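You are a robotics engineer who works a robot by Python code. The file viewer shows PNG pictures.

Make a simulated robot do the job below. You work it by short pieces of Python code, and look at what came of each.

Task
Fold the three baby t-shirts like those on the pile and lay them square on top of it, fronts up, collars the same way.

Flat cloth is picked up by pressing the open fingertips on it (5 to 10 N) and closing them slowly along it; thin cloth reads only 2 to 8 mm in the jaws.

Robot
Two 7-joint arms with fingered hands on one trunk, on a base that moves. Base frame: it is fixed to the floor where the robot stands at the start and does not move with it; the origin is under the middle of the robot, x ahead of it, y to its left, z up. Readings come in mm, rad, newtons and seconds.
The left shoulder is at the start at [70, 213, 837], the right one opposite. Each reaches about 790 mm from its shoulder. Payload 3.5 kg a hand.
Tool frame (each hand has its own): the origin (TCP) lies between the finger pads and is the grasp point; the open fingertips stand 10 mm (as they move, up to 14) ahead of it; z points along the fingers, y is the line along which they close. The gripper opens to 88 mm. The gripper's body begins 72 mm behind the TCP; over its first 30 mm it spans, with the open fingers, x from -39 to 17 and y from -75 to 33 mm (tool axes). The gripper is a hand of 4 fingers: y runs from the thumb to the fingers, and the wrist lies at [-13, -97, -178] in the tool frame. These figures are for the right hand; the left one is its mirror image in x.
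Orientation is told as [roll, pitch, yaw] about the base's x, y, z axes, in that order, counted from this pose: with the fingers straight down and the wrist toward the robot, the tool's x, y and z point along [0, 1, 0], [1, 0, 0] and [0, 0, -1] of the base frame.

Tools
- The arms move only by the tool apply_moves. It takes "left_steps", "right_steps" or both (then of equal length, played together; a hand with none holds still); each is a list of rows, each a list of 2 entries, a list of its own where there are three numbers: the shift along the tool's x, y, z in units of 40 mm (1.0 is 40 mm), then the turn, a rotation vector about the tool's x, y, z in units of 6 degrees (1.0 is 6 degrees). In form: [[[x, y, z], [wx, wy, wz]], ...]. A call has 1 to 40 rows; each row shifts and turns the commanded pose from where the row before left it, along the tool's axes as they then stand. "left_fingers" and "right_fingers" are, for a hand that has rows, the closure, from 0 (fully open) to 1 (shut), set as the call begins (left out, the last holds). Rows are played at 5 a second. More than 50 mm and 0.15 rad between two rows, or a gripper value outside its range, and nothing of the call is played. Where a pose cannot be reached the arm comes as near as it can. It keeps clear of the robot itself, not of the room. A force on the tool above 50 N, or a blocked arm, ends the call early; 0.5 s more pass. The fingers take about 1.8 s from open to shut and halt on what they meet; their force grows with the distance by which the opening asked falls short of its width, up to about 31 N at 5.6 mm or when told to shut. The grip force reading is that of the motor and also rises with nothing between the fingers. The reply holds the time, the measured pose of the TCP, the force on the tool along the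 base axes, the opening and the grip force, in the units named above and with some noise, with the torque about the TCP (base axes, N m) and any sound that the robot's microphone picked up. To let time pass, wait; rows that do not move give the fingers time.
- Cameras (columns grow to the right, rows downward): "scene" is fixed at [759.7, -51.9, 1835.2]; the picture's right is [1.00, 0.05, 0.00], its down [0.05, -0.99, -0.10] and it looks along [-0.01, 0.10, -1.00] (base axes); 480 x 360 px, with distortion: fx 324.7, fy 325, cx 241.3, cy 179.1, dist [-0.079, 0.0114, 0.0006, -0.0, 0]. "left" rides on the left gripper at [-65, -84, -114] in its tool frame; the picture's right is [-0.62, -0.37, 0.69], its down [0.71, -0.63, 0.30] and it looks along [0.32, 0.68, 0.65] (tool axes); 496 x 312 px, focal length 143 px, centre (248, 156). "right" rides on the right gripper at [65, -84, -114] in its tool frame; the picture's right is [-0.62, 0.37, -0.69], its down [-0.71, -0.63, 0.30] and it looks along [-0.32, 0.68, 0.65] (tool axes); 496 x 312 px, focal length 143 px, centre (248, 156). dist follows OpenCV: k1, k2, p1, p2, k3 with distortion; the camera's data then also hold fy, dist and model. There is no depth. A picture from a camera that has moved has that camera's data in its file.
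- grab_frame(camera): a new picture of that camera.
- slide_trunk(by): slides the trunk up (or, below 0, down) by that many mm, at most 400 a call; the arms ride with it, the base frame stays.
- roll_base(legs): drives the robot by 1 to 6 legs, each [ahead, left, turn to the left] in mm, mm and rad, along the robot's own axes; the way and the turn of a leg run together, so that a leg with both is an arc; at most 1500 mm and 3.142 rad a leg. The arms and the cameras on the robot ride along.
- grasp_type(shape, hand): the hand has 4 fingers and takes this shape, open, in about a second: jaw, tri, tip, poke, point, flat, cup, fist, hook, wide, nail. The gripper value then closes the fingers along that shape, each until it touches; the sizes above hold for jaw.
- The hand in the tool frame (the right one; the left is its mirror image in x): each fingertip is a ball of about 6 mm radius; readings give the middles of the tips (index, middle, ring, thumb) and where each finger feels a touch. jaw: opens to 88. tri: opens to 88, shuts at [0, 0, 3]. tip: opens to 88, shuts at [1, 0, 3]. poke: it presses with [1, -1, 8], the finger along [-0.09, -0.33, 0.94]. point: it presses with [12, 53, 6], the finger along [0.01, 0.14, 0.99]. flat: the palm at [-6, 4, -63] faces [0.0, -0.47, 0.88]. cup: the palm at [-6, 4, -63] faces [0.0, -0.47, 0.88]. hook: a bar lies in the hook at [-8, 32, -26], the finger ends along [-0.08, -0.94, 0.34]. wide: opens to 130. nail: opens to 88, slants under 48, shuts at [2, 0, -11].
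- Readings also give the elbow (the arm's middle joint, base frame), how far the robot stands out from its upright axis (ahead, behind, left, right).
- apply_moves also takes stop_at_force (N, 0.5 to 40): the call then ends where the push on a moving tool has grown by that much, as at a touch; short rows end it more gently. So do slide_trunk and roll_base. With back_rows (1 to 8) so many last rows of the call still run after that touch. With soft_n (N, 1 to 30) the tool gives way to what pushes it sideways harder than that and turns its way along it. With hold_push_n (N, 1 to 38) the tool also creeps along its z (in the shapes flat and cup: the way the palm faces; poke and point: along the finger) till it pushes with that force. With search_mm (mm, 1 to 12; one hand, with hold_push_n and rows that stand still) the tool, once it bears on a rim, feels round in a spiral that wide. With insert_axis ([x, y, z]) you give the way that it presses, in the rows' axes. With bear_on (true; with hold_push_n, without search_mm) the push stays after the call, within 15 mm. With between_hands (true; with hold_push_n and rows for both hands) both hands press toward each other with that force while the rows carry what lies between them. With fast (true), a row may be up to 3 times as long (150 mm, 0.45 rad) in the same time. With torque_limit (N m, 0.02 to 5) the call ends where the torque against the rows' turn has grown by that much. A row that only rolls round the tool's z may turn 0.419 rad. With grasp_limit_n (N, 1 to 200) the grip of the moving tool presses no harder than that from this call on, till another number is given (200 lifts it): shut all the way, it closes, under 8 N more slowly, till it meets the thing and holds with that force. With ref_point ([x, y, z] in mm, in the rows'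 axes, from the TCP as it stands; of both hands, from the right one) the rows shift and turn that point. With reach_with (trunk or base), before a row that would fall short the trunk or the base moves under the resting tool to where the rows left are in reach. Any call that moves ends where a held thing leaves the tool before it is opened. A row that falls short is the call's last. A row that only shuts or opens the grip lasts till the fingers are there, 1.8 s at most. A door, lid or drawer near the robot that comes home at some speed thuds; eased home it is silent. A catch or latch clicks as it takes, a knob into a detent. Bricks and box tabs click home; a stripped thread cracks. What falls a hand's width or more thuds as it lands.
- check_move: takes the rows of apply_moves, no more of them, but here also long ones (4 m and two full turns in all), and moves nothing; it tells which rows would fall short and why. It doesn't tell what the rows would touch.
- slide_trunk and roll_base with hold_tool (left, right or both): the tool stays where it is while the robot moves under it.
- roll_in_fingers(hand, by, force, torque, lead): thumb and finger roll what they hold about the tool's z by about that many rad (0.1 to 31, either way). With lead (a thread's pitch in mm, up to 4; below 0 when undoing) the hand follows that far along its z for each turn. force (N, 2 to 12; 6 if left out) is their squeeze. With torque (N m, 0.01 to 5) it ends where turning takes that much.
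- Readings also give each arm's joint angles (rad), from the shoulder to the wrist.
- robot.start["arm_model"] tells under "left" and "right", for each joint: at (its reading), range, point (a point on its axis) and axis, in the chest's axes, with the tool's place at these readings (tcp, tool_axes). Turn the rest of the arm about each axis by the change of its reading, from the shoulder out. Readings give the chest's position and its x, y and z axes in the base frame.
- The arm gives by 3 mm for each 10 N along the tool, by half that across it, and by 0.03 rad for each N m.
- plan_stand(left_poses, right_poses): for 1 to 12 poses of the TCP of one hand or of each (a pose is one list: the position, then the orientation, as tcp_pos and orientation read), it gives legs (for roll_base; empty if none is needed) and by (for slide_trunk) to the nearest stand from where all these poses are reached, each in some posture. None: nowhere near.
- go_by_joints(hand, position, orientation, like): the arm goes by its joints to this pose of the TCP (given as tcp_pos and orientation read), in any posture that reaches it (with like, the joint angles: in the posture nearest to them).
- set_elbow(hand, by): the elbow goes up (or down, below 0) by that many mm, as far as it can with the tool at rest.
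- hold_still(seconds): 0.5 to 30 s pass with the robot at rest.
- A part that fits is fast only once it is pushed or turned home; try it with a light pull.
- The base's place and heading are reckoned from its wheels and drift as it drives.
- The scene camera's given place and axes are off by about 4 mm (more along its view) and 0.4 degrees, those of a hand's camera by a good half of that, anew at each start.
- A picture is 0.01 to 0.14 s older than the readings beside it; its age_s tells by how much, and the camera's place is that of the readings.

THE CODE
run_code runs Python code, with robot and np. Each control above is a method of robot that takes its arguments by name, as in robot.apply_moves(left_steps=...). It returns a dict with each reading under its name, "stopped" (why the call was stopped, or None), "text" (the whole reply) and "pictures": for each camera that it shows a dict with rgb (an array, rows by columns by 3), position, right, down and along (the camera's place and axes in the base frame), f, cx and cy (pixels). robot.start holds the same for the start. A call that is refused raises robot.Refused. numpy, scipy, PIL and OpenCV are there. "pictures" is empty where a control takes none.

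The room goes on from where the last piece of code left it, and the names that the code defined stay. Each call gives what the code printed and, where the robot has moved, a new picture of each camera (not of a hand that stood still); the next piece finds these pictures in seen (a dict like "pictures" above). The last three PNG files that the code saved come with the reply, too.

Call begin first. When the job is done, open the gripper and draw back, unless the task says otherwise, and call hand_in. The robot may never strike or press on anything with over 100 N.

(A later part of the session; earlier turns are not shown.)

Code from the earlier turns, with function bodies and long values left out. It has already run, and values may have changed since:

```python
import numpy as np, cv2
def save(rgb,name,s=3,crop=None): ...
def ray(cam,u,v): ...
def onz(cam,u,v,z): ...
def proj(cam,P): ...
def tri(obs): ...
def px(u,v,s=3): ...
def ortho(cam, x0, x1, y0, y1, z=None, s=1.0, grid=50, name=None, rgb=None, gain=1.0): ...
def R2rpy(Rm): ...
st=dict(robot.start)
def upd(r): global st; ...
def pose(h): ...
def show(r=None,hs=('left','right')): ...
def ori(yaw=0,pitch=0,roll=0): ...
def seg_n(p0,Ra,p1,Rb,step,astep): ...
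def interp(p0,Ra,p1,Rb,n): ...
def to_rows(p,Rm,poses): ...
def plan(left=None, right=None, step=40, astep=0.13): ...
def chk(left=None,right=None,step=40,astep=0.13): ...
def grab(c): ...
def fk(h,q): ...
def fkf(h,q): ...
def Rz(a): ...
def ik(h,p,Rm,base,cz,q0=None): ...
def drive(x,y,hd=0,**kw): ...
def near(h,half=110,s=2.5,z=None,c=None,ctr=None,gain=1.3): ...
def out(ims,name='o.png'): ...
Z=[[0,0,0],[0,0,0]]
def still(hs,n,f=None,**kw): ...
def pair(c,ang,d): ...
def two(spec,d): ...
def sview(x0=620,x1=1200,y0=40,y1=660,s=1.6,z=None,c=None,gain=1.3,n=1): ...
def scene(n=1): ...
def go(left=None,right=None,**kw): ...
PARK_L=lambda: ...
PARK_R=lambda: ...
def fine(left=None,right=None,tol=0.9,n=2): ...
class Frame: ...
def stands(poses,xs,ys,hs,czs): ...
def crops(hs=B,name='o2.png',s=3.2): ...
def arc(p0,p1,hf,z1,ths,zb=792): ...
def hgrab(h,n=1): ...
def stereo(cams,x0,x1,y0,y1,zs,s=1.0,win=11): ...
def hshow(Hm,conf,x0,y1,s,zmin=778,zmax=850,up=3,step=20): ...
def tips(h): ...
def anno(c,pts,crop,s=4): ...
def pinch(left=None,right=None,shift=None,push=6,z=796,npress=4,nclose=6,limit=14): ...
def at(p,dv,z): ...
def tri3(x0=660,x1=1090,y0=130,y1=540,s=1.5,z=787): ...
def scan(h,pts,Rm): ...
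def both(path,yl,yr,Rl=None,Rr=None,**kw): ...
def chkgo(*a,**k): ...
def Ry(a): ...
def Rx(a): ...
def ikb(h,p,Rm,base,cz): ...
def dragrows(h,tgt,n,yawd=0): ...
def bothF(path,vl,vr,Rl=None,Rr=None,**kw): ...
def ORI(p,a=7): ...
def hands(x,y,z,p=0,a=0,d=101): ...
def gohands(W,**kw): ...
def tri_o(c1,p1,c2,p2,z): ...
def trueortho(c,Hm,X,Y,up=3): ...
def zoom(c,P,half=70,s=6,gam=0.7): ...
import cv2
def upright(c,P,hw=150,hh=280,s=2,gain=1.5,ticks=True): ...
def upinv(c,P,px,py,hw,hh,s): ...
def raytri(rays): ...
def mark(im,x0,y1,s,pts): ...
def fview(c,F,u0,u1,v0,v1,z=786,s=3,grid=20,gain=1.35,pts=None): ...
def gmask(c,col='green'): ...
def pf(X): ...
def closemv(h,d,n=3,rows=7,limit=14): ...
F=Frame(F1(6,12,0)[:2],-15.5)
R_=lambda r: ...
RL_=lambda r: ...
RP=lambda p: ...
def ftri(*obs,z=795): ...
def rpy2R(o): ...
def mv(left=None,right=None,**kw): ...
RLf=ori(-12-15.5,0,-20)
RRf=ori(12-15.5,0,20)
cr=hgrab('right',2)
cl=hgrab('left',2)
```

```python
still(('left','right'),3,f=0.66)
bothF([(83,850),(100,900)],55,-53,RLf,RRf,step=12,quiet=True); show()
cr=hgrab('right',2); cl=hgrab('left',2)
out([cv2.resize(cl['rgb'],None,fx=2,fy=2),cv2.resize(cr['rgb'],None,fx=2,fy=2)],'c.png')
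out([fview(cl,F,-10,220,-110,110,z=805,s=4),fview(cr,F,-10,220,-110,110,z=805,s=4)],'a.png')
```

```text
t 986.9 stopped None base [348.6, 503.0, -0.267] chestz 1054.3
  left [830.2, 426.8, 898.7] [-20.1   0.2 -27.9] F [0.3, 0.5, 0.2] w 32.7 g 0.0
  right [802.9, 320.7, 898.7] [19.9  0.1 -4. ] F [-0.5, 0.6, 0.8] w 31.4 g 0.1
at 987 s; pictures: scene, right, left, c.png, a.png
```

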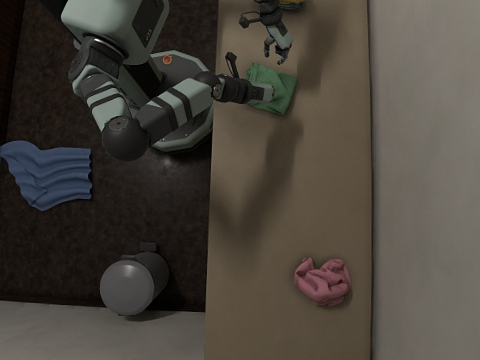

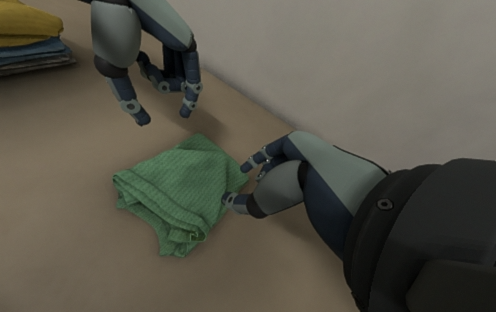

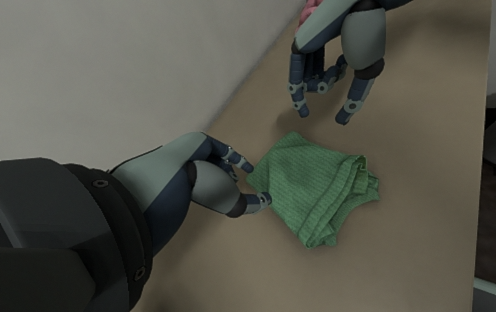

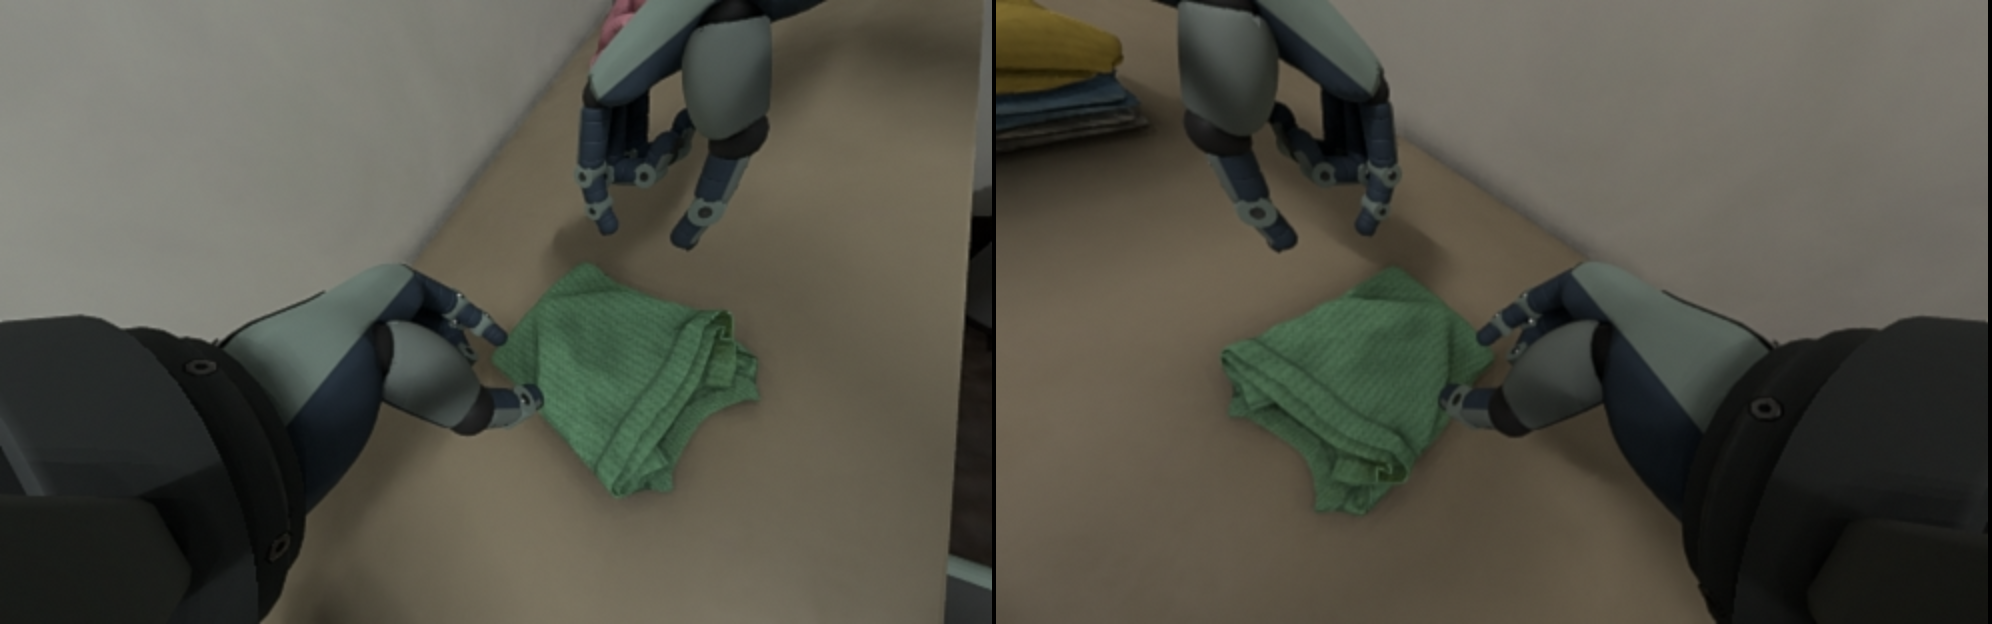

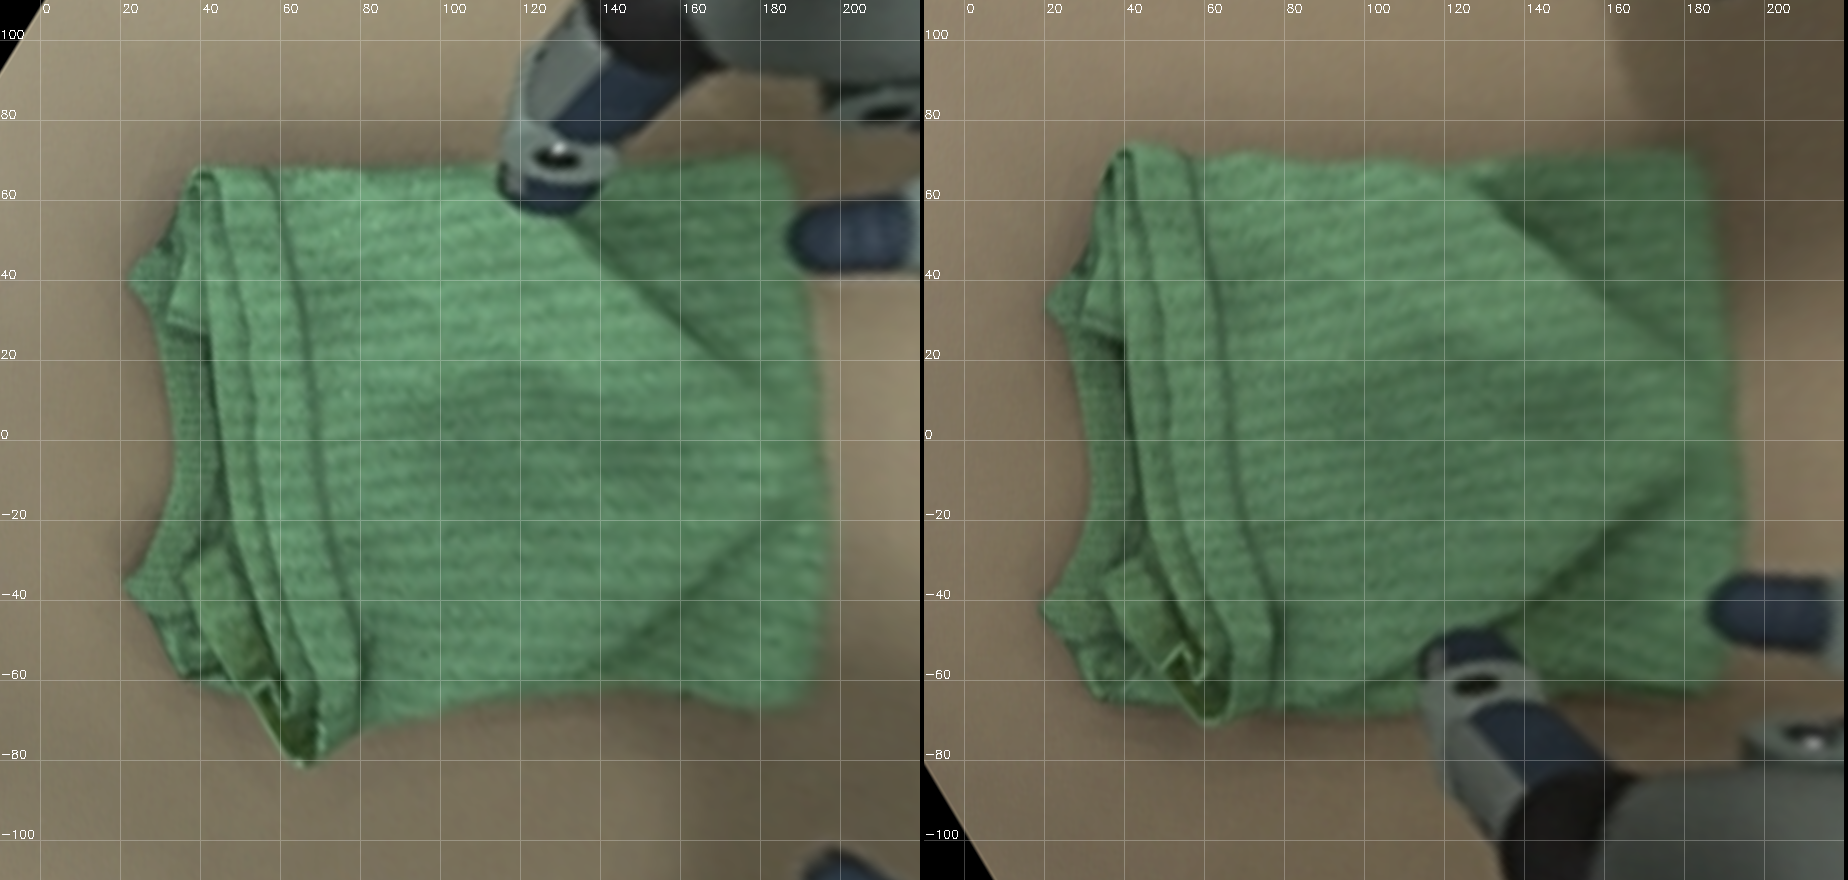

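```python
AL,AR=ORI(40,-15.5)
t=chk(left=[(F(190,51,850),AL),(F(190,51,797),AL)],right=[(F(190,-47,850),AR),(F(190,-47,797),AR)])['text']; print(t[:400])
go(left=[(F(190,51,850),AL)],right=[(F(190,-47,850),AR)],step=20,lf=0.72,rf=0.73,quiet=True)
go(left=[(F(190,51,822),AL)],right=[(F(190,-47,822),AR)],step=15,quiet=True); show()
print([pf(t) for t in tips('left')],[pf(t) for t in tips('right')])
cr=hgrab('right',2); cl=hgrab('left',2)
out([cv2.resize(cl['rgb'],None,fx=2,fy=2),cv2.resize(cr['rgb'],None,fx=2,fy=2)],'c.png')
out([fview(cl,F,100,240,-110,110,z=798,s=4,pts=tips('left')),fview(cr,F,100,240,-110,110,z=798,s=4,pts=tips('right'))],'a.png')
```

```text
every row is in reach
left fingertips at the last pose, as now bent (base frame): [[929.0, 388.0, 782.0], [945.0, 411.0, 823.0], [951.0, 426.0, 825.0], [901.0, 406.0, 810.0]]
right fingertips at the last pose, as now bent (base frame): [[906.0, 306.0, 782.0], [908.0, 278.0, 824.0], [906.0, 262.0, 825.0], [873.0, 305.0, 810.0]]
t 989.8 stopped None base [348.6, 503.0, -0.267] chestz 1055.5
  left [918.4, 398.2, 821.2] [-30.   38.8 -31.1] F [-0.2, -0.3, -0.4] w 24.1 g 0.1
  right [891.5, 302.7, 823.6] [29.8 38.9 -0.2] F [0.4, -0.1, 0.0] w 22.1 g 0.0
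[array([203.4,  47.1, 808.4]), array([175.7,  54.9, 831.7])] [array([201.5, -41.9, 810.1]), array([175.4, -49.9, 833.9])]
at 990 s; pictures: scene, right, left, c.png, a.png
```

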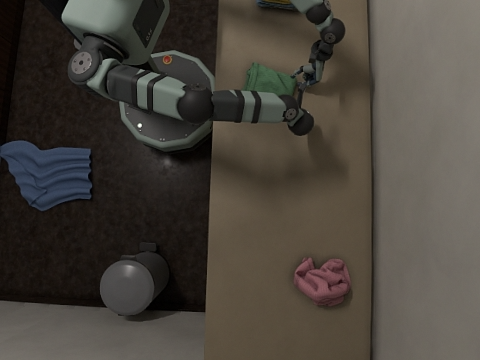

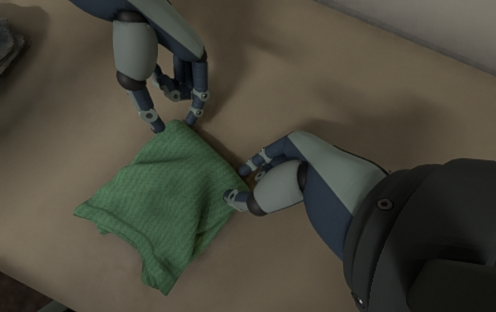

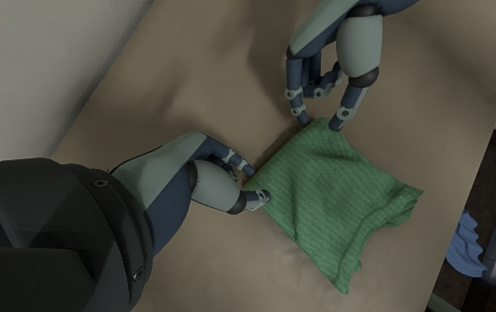

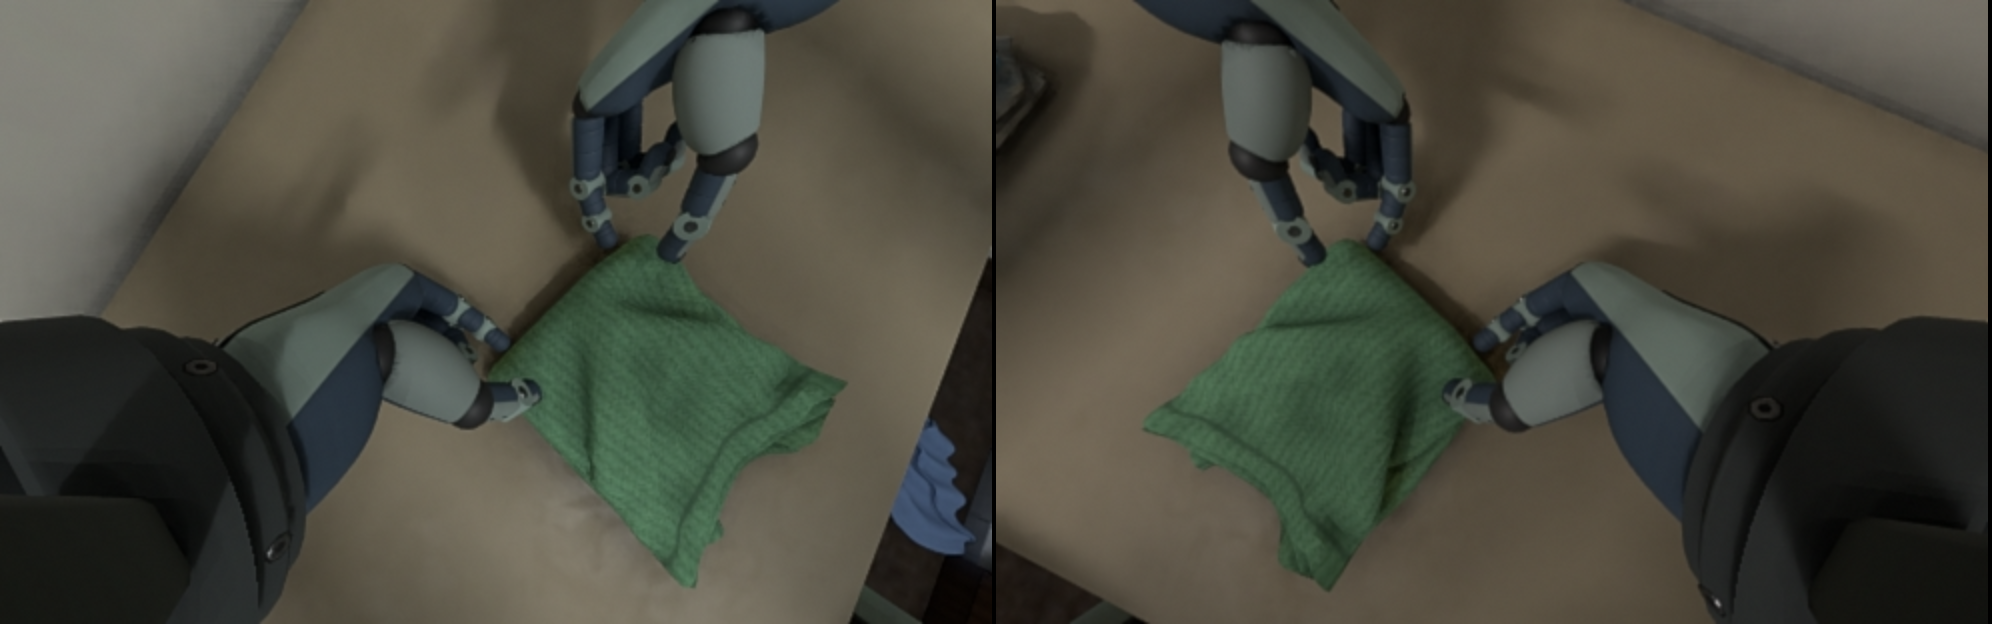

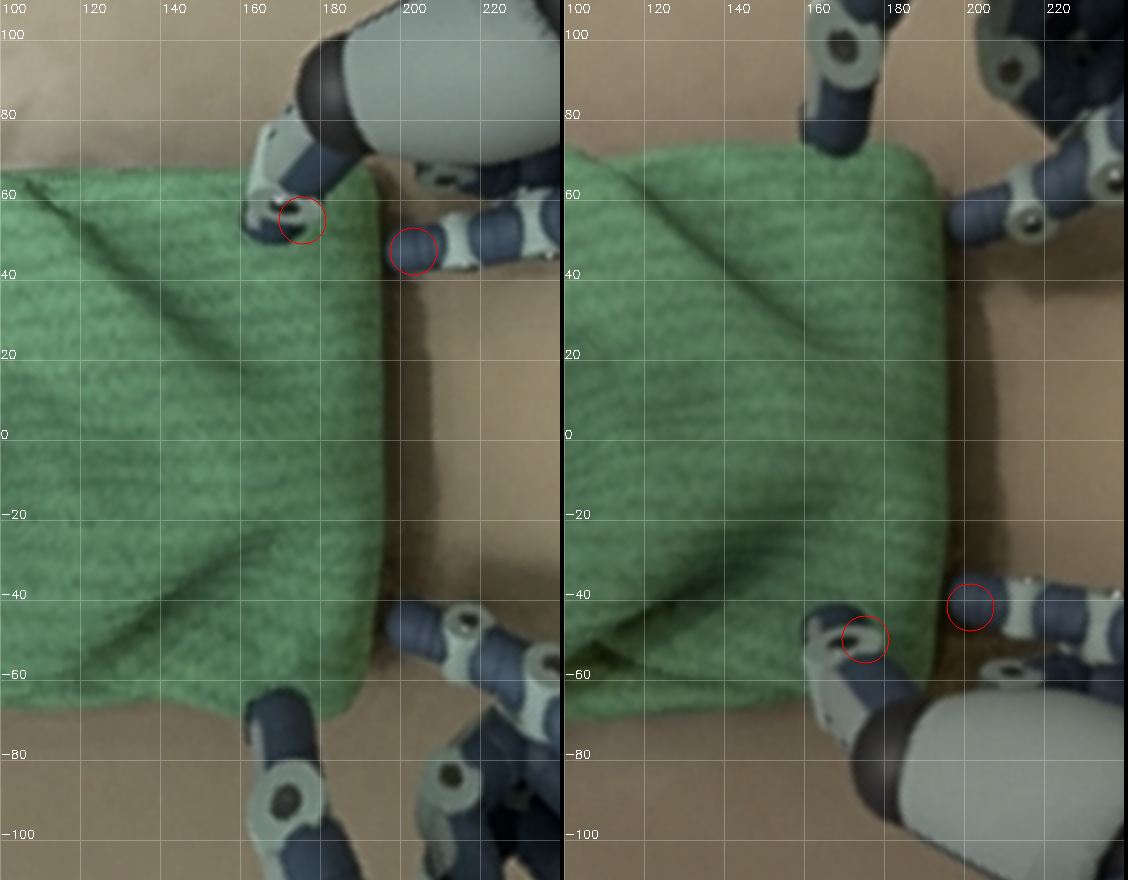

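```python
go(left=[(F(193,50,812),AL),(F(193,50,802),AL)],right=[(F(194,-48,812),AR),(F(194,-48,802),AR)],step=8,quiet=True)
fine(left=(F(193,50,802),AL),right=(F(194,-48,802),AR)); show()
a_={}
for h in ('left','right'):
    d=(F(-8,0,0)-F(0,0,0))+[0,0,-6.5]; dt=pose(h)[1].T@d/40/3
    a_[h+'_steps']=[[[float(q) for q in dt],[0,0,0]]]*3+[Z]*4; a_[h+'_fingers']=1.0
upd(robot.apply_moves(**a_,grasp_limit_n=16)); show(); print([st[h+'_fingertips'][::3] for h in ('left','right')])
AL2,AR2=ORI(32,-15.5)
go(left=[(F(180,50,835),AL2)],right=[(F(180,-48,835),AR2)],step=10,quiet=True); show()
cr=hgrab('right',2); cl=hgrab('left',2)
out([cv2.resize(cl['rgb'],None,fx=2,fy=2),cv2.resize(cr['rgb'],None,fx=2,fy=2)],'c.png')
```

```text
t 993.7 stopped None base [348.6, 503.0, -0.267] chestz 1055.5
  left [920.0, 397.1, 803.4] [-29.9  38.6 -30.9] F [-0.3, -0.3, -1.0] w 24.1 g 0.0
  right [892.9, 301.5, 802.0] [29.7 39.   0.2] F [0.5, -0.2, 0.2] w 22.1 g 0.0
t 995.6 stopped None base [348.6, 503.0, -0.267] chestz 1055.5
  left [910.0, 399.1, 795.8] [-29.9  38.6 -30.9] F [0.2, -0.1, 1.0] w 0.1 g 16.0
  right [887.2, 302.6, 796.8] [29.6 39.   0.2] F [-0.1, -0.2, 0.7] w 0.1 g 15.8
[[[-0.7, 6.2, 4.1], [0.2, -4.8, 3.3]], [[1.5, 2.2, 2.7], [0.1, -9.1, 3.7]]]
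t 997.1 stopped None base [348.6, 503.0, -0.267] chestz 1053.1
  left [907.8, 398.9, 833.6] [-27.4  31.3 -29.5] F [0.1, 0.9, -0.4] w 0.1 g 15.8
  right [880.7, 304.5, 834.7] [27.8 31.5 -1.3] F [0.4, -0.5, -1.0] w 0.1 g 16.4
at 997 s; pictures: scene, right, left, c.png
```

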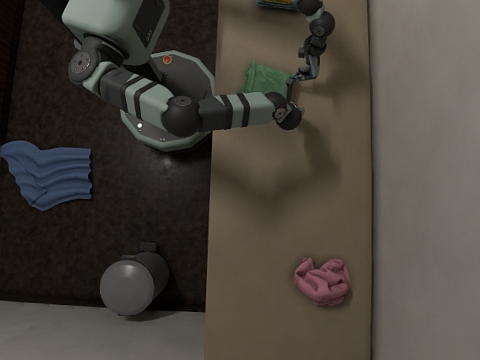

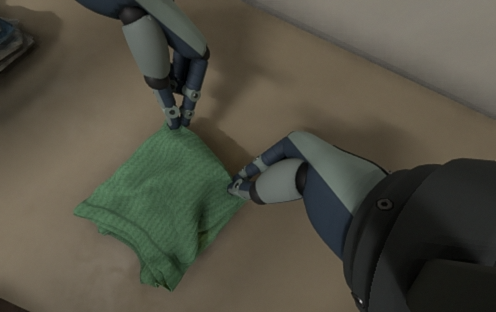

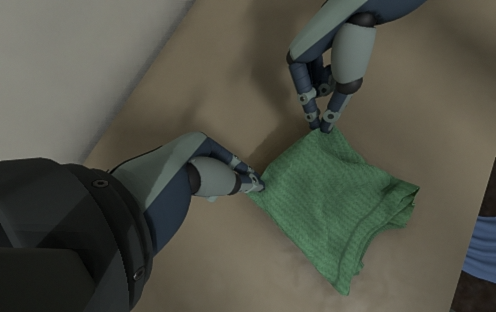

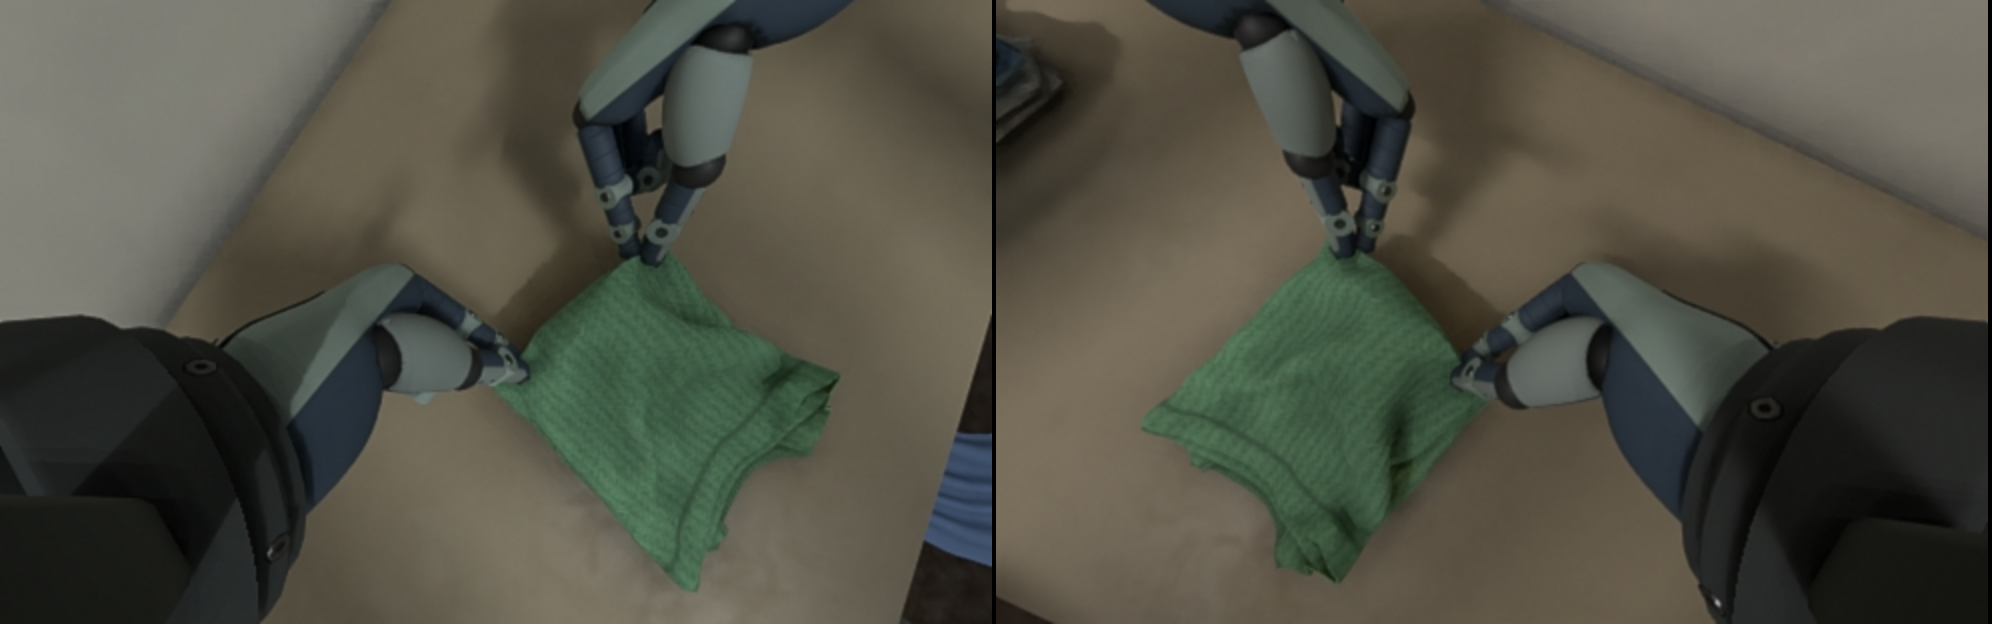

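```python
pl=pose('left')[0]; pr=pose('right')[0]
out([upright(cr,pl-[0,0,10],hw=50,hh=50,s=9),upright(cl,pr-[0,0,10],hw=50,hh=50,s=9)],'a.png')
out([upright(cl,pl-[0,0,10],hw=50,hh=50,s=9),upright(cr,pr-[0,0,10],hw=50,hh=50,s=9)],'b.png')
print(st['text'][:1200])
```

```text
time_s: 997.1
left_tcp_pos: [907.8, 398.9, 833.6]
left_orientation: [-0.478, 0.547, -0.515]
left_contact_force: [0.1, 0.9, -0.4]
left_ft_torque: [0.01, 0.02, 0.0]
left_width: 0.1
left_grip_force: 15.8
left_shape: tip
left_fingertips: [[-0.7, 6.2, 4.1], [7.0, -2.2, -48.9], [21.4, -4.2, -54.3], [0.2, -4.8, 3.3]]
left_joint angles: [2.063, 0.105, 0.412, 1.225, 0.021, -0.782, 0.103]
left_elbow: [740.2, 631.8, 1168.5]
right_tcp_pos: [880.7, 304.5, 834.7]
right_orientation: [0.486, 0.55, -0.022]
right_contact_force: [0.4, -0.5, -1.0]
right_ft_torque: [-0.01, 0.01, 0.02]
right_width: 0.1
right_grip_force: 16.4
right_shape: tip
right_fingertips: [[1.5, 2.2, 2.7], [-7.3, -1.9, -48.4], [-21.9, -4.5, -55.2], [0.1, -9.1, 3.7]]
right_joint angles: [1.92, 0.243, 0.885, 1.157, 0.672, -0.703, -0.346]
right_elbow: [617.7, 152.3, 1135.7]
left joints allow a turn about the tool's z of: [1.222, -1.222]
right joints allow a turn about the tool's z of: [1.047, -1.222]
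trunk travel left (down, up): [-618.0, 222.0]
robot x, y, heading: [348.6, 503.0, -0.267]
stands out: [635.0, 265.0, 298.0, 340.0]
chest position: [355.1, 499.4, 1053.1]
chest axes: [[0.9636, -0.2672, -0.0046], [0.2672, 0.9636, 0.0], [0.00
at 997 s; pictures: a.png, b.png
```

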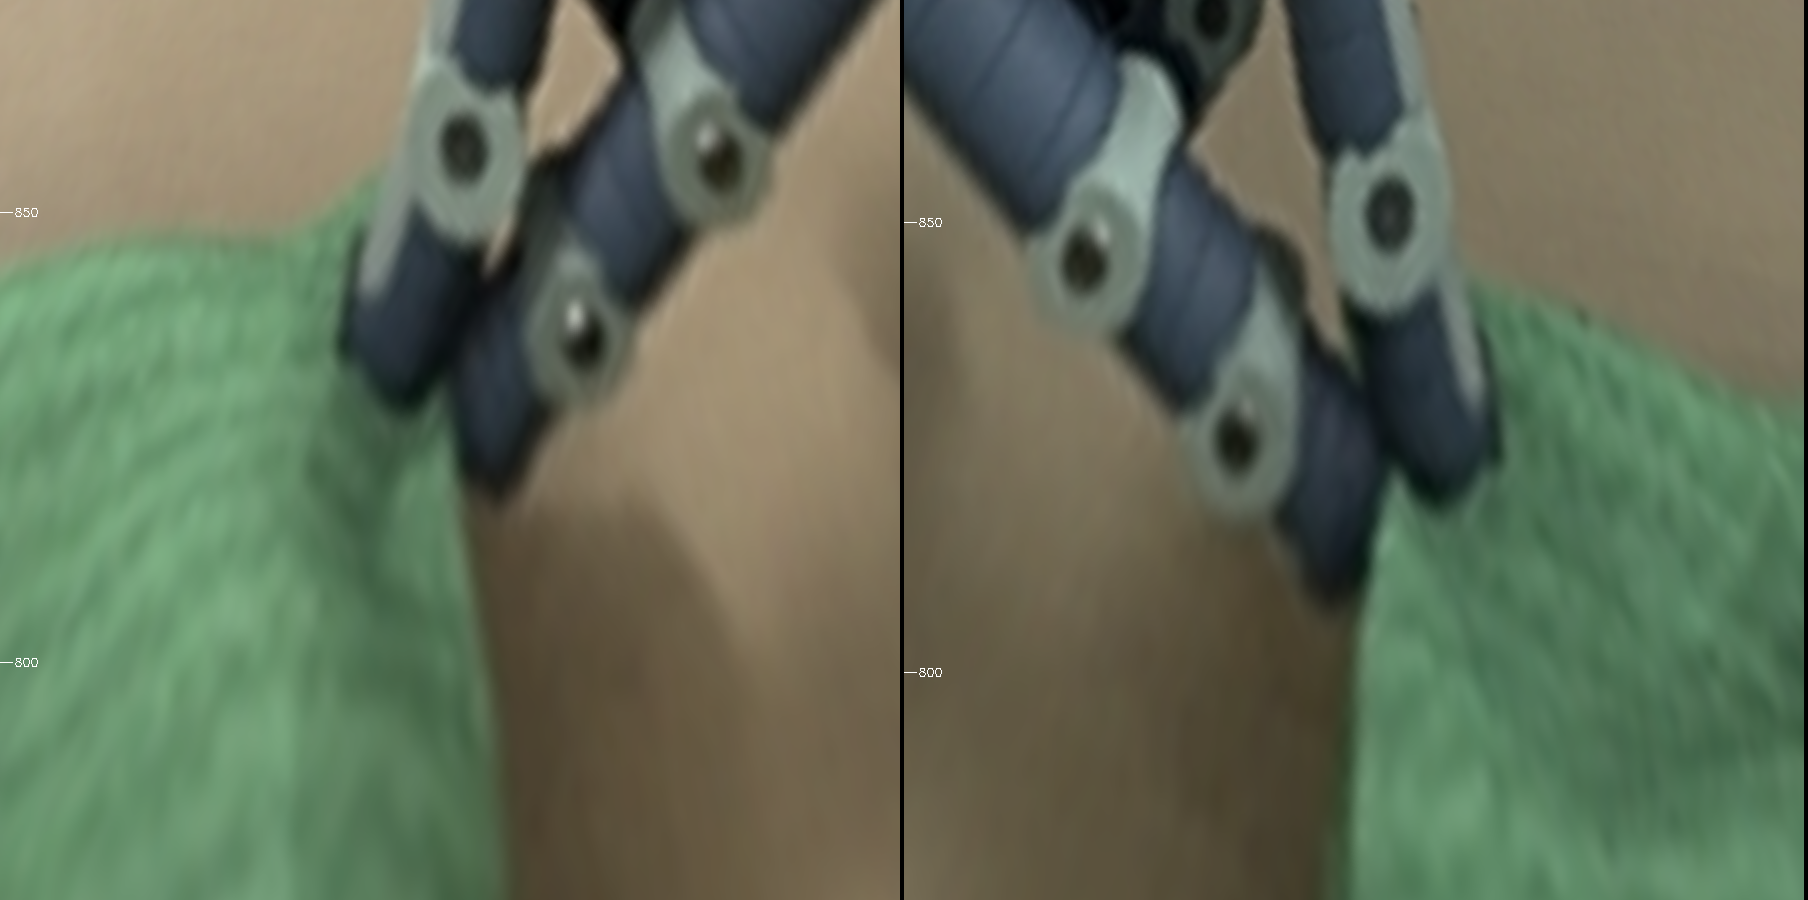

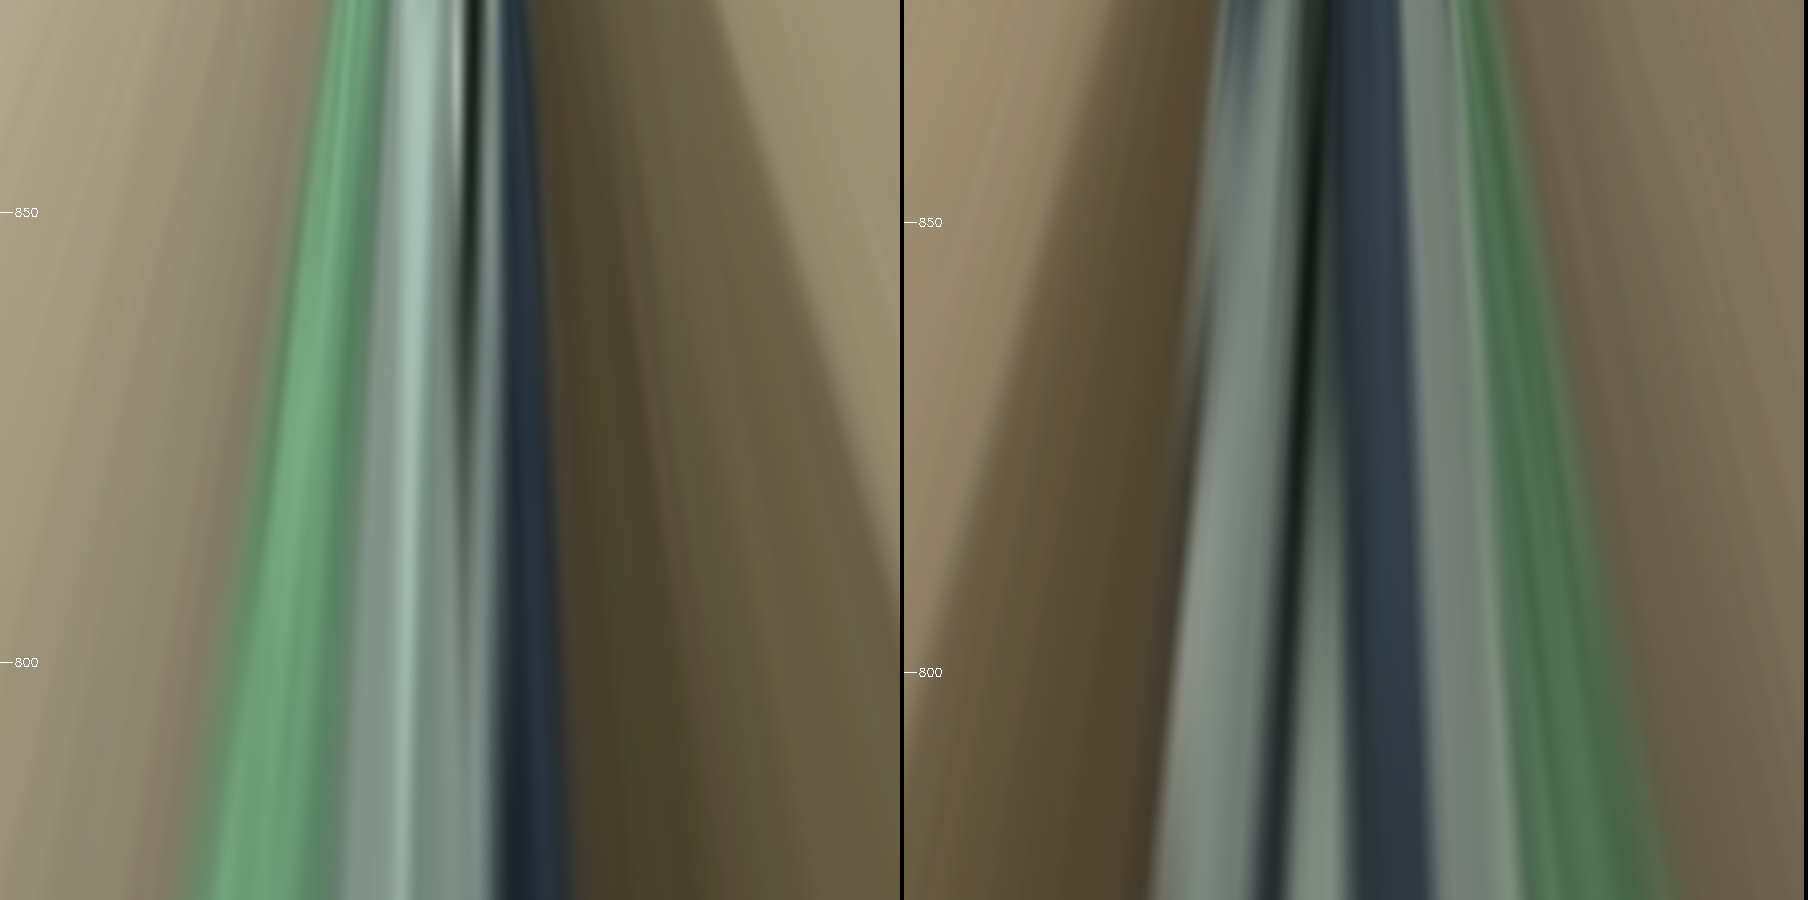

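```python
AL3,AR3=ORI(24,-15.5)
go(left=[(F(165,50,870),AL2),(F(148,50,900),AL3)],right=[(F(165,-48,870),AR2),(F(148,-48,900),AR3)],step=10,quiet=True); show()
still(('left','right'),8)
cr=hgrab('right',2); cl=hgrab('left',2)
out([cv2.resize(cl['rgb'],None,fx=2,fy=2),cv2.resize(cr['rgb'],None,fx=2,fy=2)],'c.png')
pl=pose('left')[0]; pr=pose('right')[0]
out([upright(cr,pl-[0,0,10],hw=50,hh=50,s=9),upright(cl,pr-[0,0,10],hw=50,hh=50,s=9)],'a.png')
```

```text
t 1002.4 stopped None base [348.6, 503.0, -0.267] chestz 1053.1
  left [875.7, 408.4, 900.3] [-25.2  23.8 -28.4] F [0.7, -0.8, 0.9] w 0.1 g 15.8
  right [847.0, 315.1, 899.0] [24.9 23.4 -2.9] F [0.4, 1.3, -0.5] w 0.1 g 15.8
at 1005 s; pictures: scene, right, left, c.png, a.png
```

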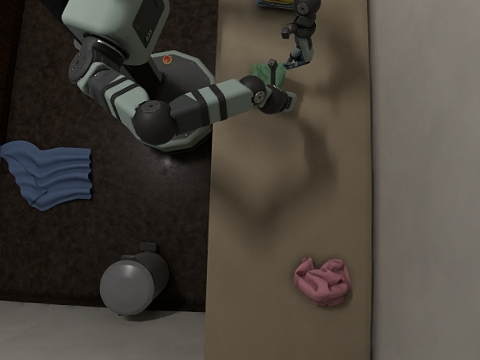

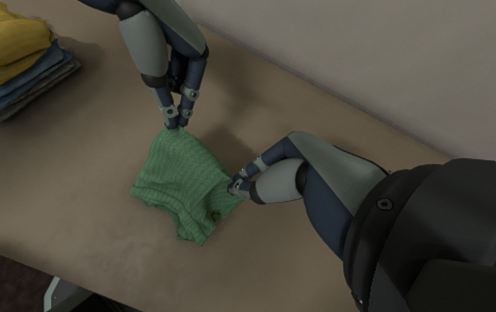

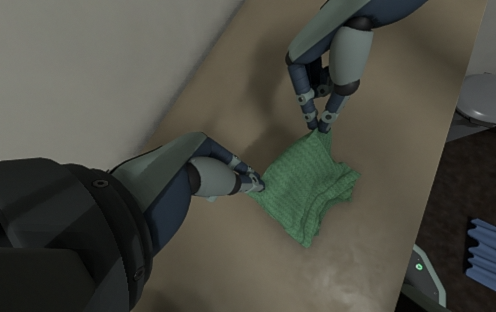

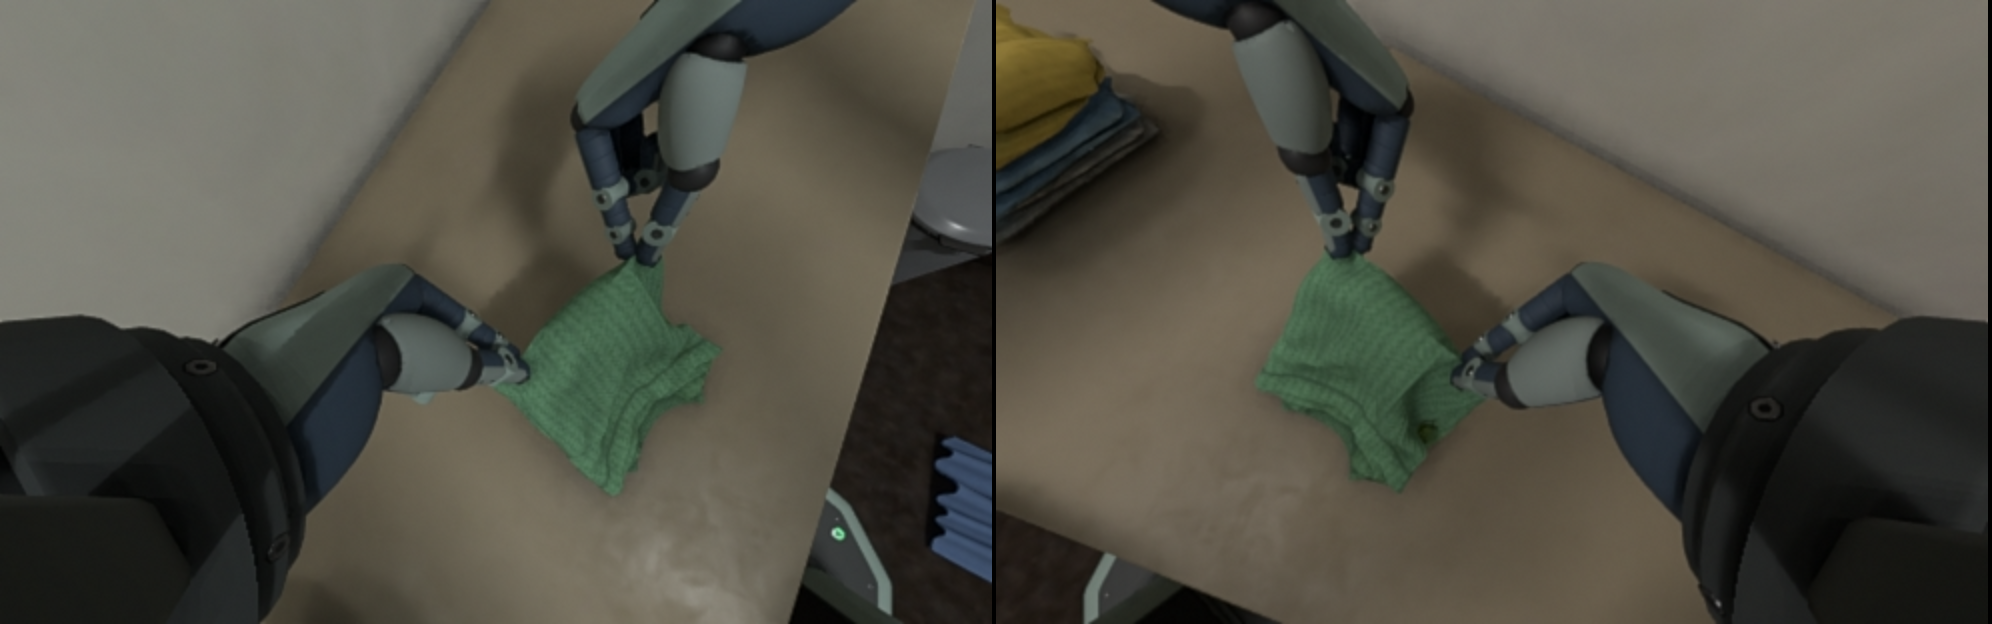

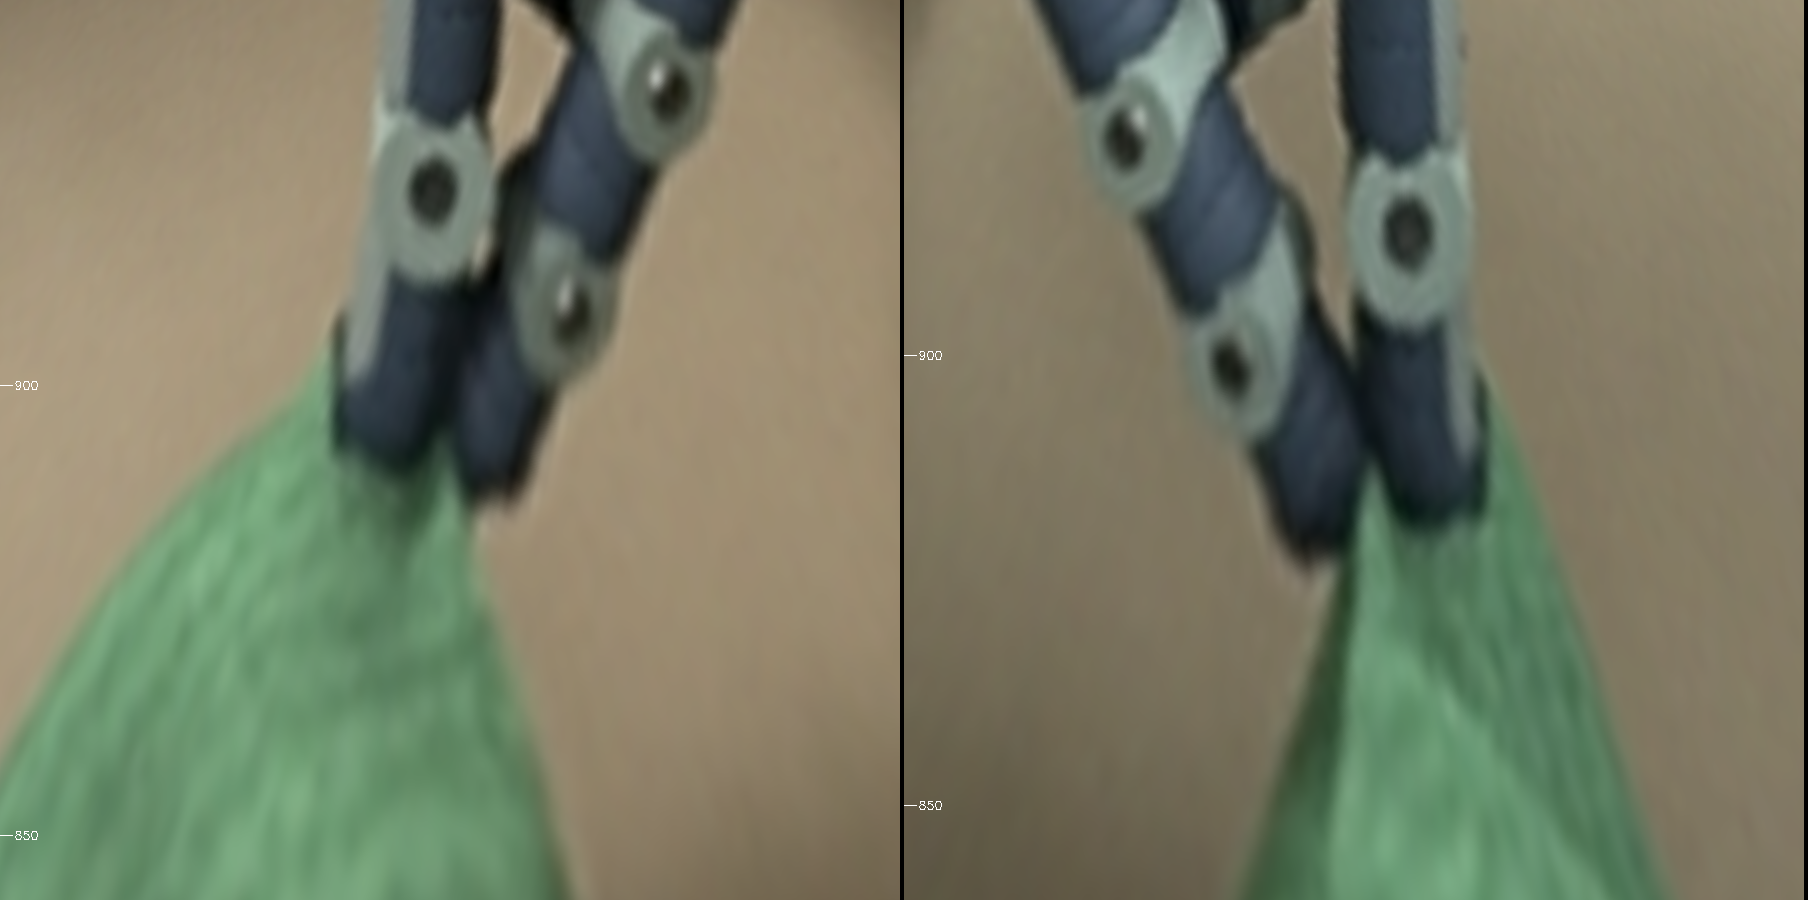

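```python
AL4,AR4=ORI(12,-15.5); AL5,AR5=ORI(0,-15.5)
go(left=[(F(125,51,935),AL4),(F(115,51,975),AL5)],right=[(F(125,-49,935),AR4),(F(115,-49,975),AR5)],step=10,quiet=True); show()
cr=hgrab('right',2); cl=hgrab('left',2)
out([cv2.resize(cl['rgb'],None,fx=2,fy=2),cv2.resize(cr['rgb'],None,fx=2,fy=2)],'c.png')
def vview(c,Fr,u,v0,v1,z0,z1,s=3,gain=1.4):
    vs=np.arange(v1,v0,-1/s); zs=np.arange(z1,z0,-1/s); V,ZZ=np.meshgrid(vs,zs)
    o=Fr(u,0,0); ev=Fr(u,1,0)-o
    Q=o+V[...,None]*ev; Q[...,2]=ZZ; Q=Q-np.array(c['position'])
    zc=Q@np.array(c['along']); zc=np.where(zc>1,zc,np.nan)
    mx=np.nan_to_num(c['cx']+c['f']*(Q@np.array(c['right']))/zc,nan=-10).astype(np.float32); my=np.nan_to_num(c['cy']+c['f']*(Q@np.array(c['down']))/zc,nan=-10).astype(np.float32)
    im=np.ascontiguousarray(cv2.remap(np.clip(c['rgb'].astype(np.float32)*gain,0,255).astype(np.uint8),mx,my,cv2.INTER_CUBIC))
    for z in range(int(z0//20+1)*20,int(z1),20): cv2.putText(im,'-'+str(z),(0,int((z1-z)*s)+4),cv2.FONT_HERSHEY_SIMPLEX,0.4,(255,255,255),1)
    for v in range(int(v0//20+1)*20,int(v1),20): cv2.putText(im,'|'+str(v),(int((v1-v)*s),12),cv2.FONT_HERSHEY_SIMPLEX,0.4,(255,255,255),1)
    return im
out([vview(cl,F,105,-120,120,760,1010),vview(cr,F,105,-120,120,760,1010)],'a.png')
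```

```text
t 1007.3 stopped None base [348.6, 503.0, -0.267] chestz 1054.6
  left [845.3, 418.4, 972.8] [-19.9  -0.3 -27.7] F [-0.5, -0.3, 0.4] w 0.1 g 15.8
  right [817.2, 322.0, 973.0] [20.1 -0.1 -3.4] F [-0.6, 0.1, -0.1] w 0.1 g 15.8
at 1008 s; pictures: scene, right, left, c.png, a.png
```

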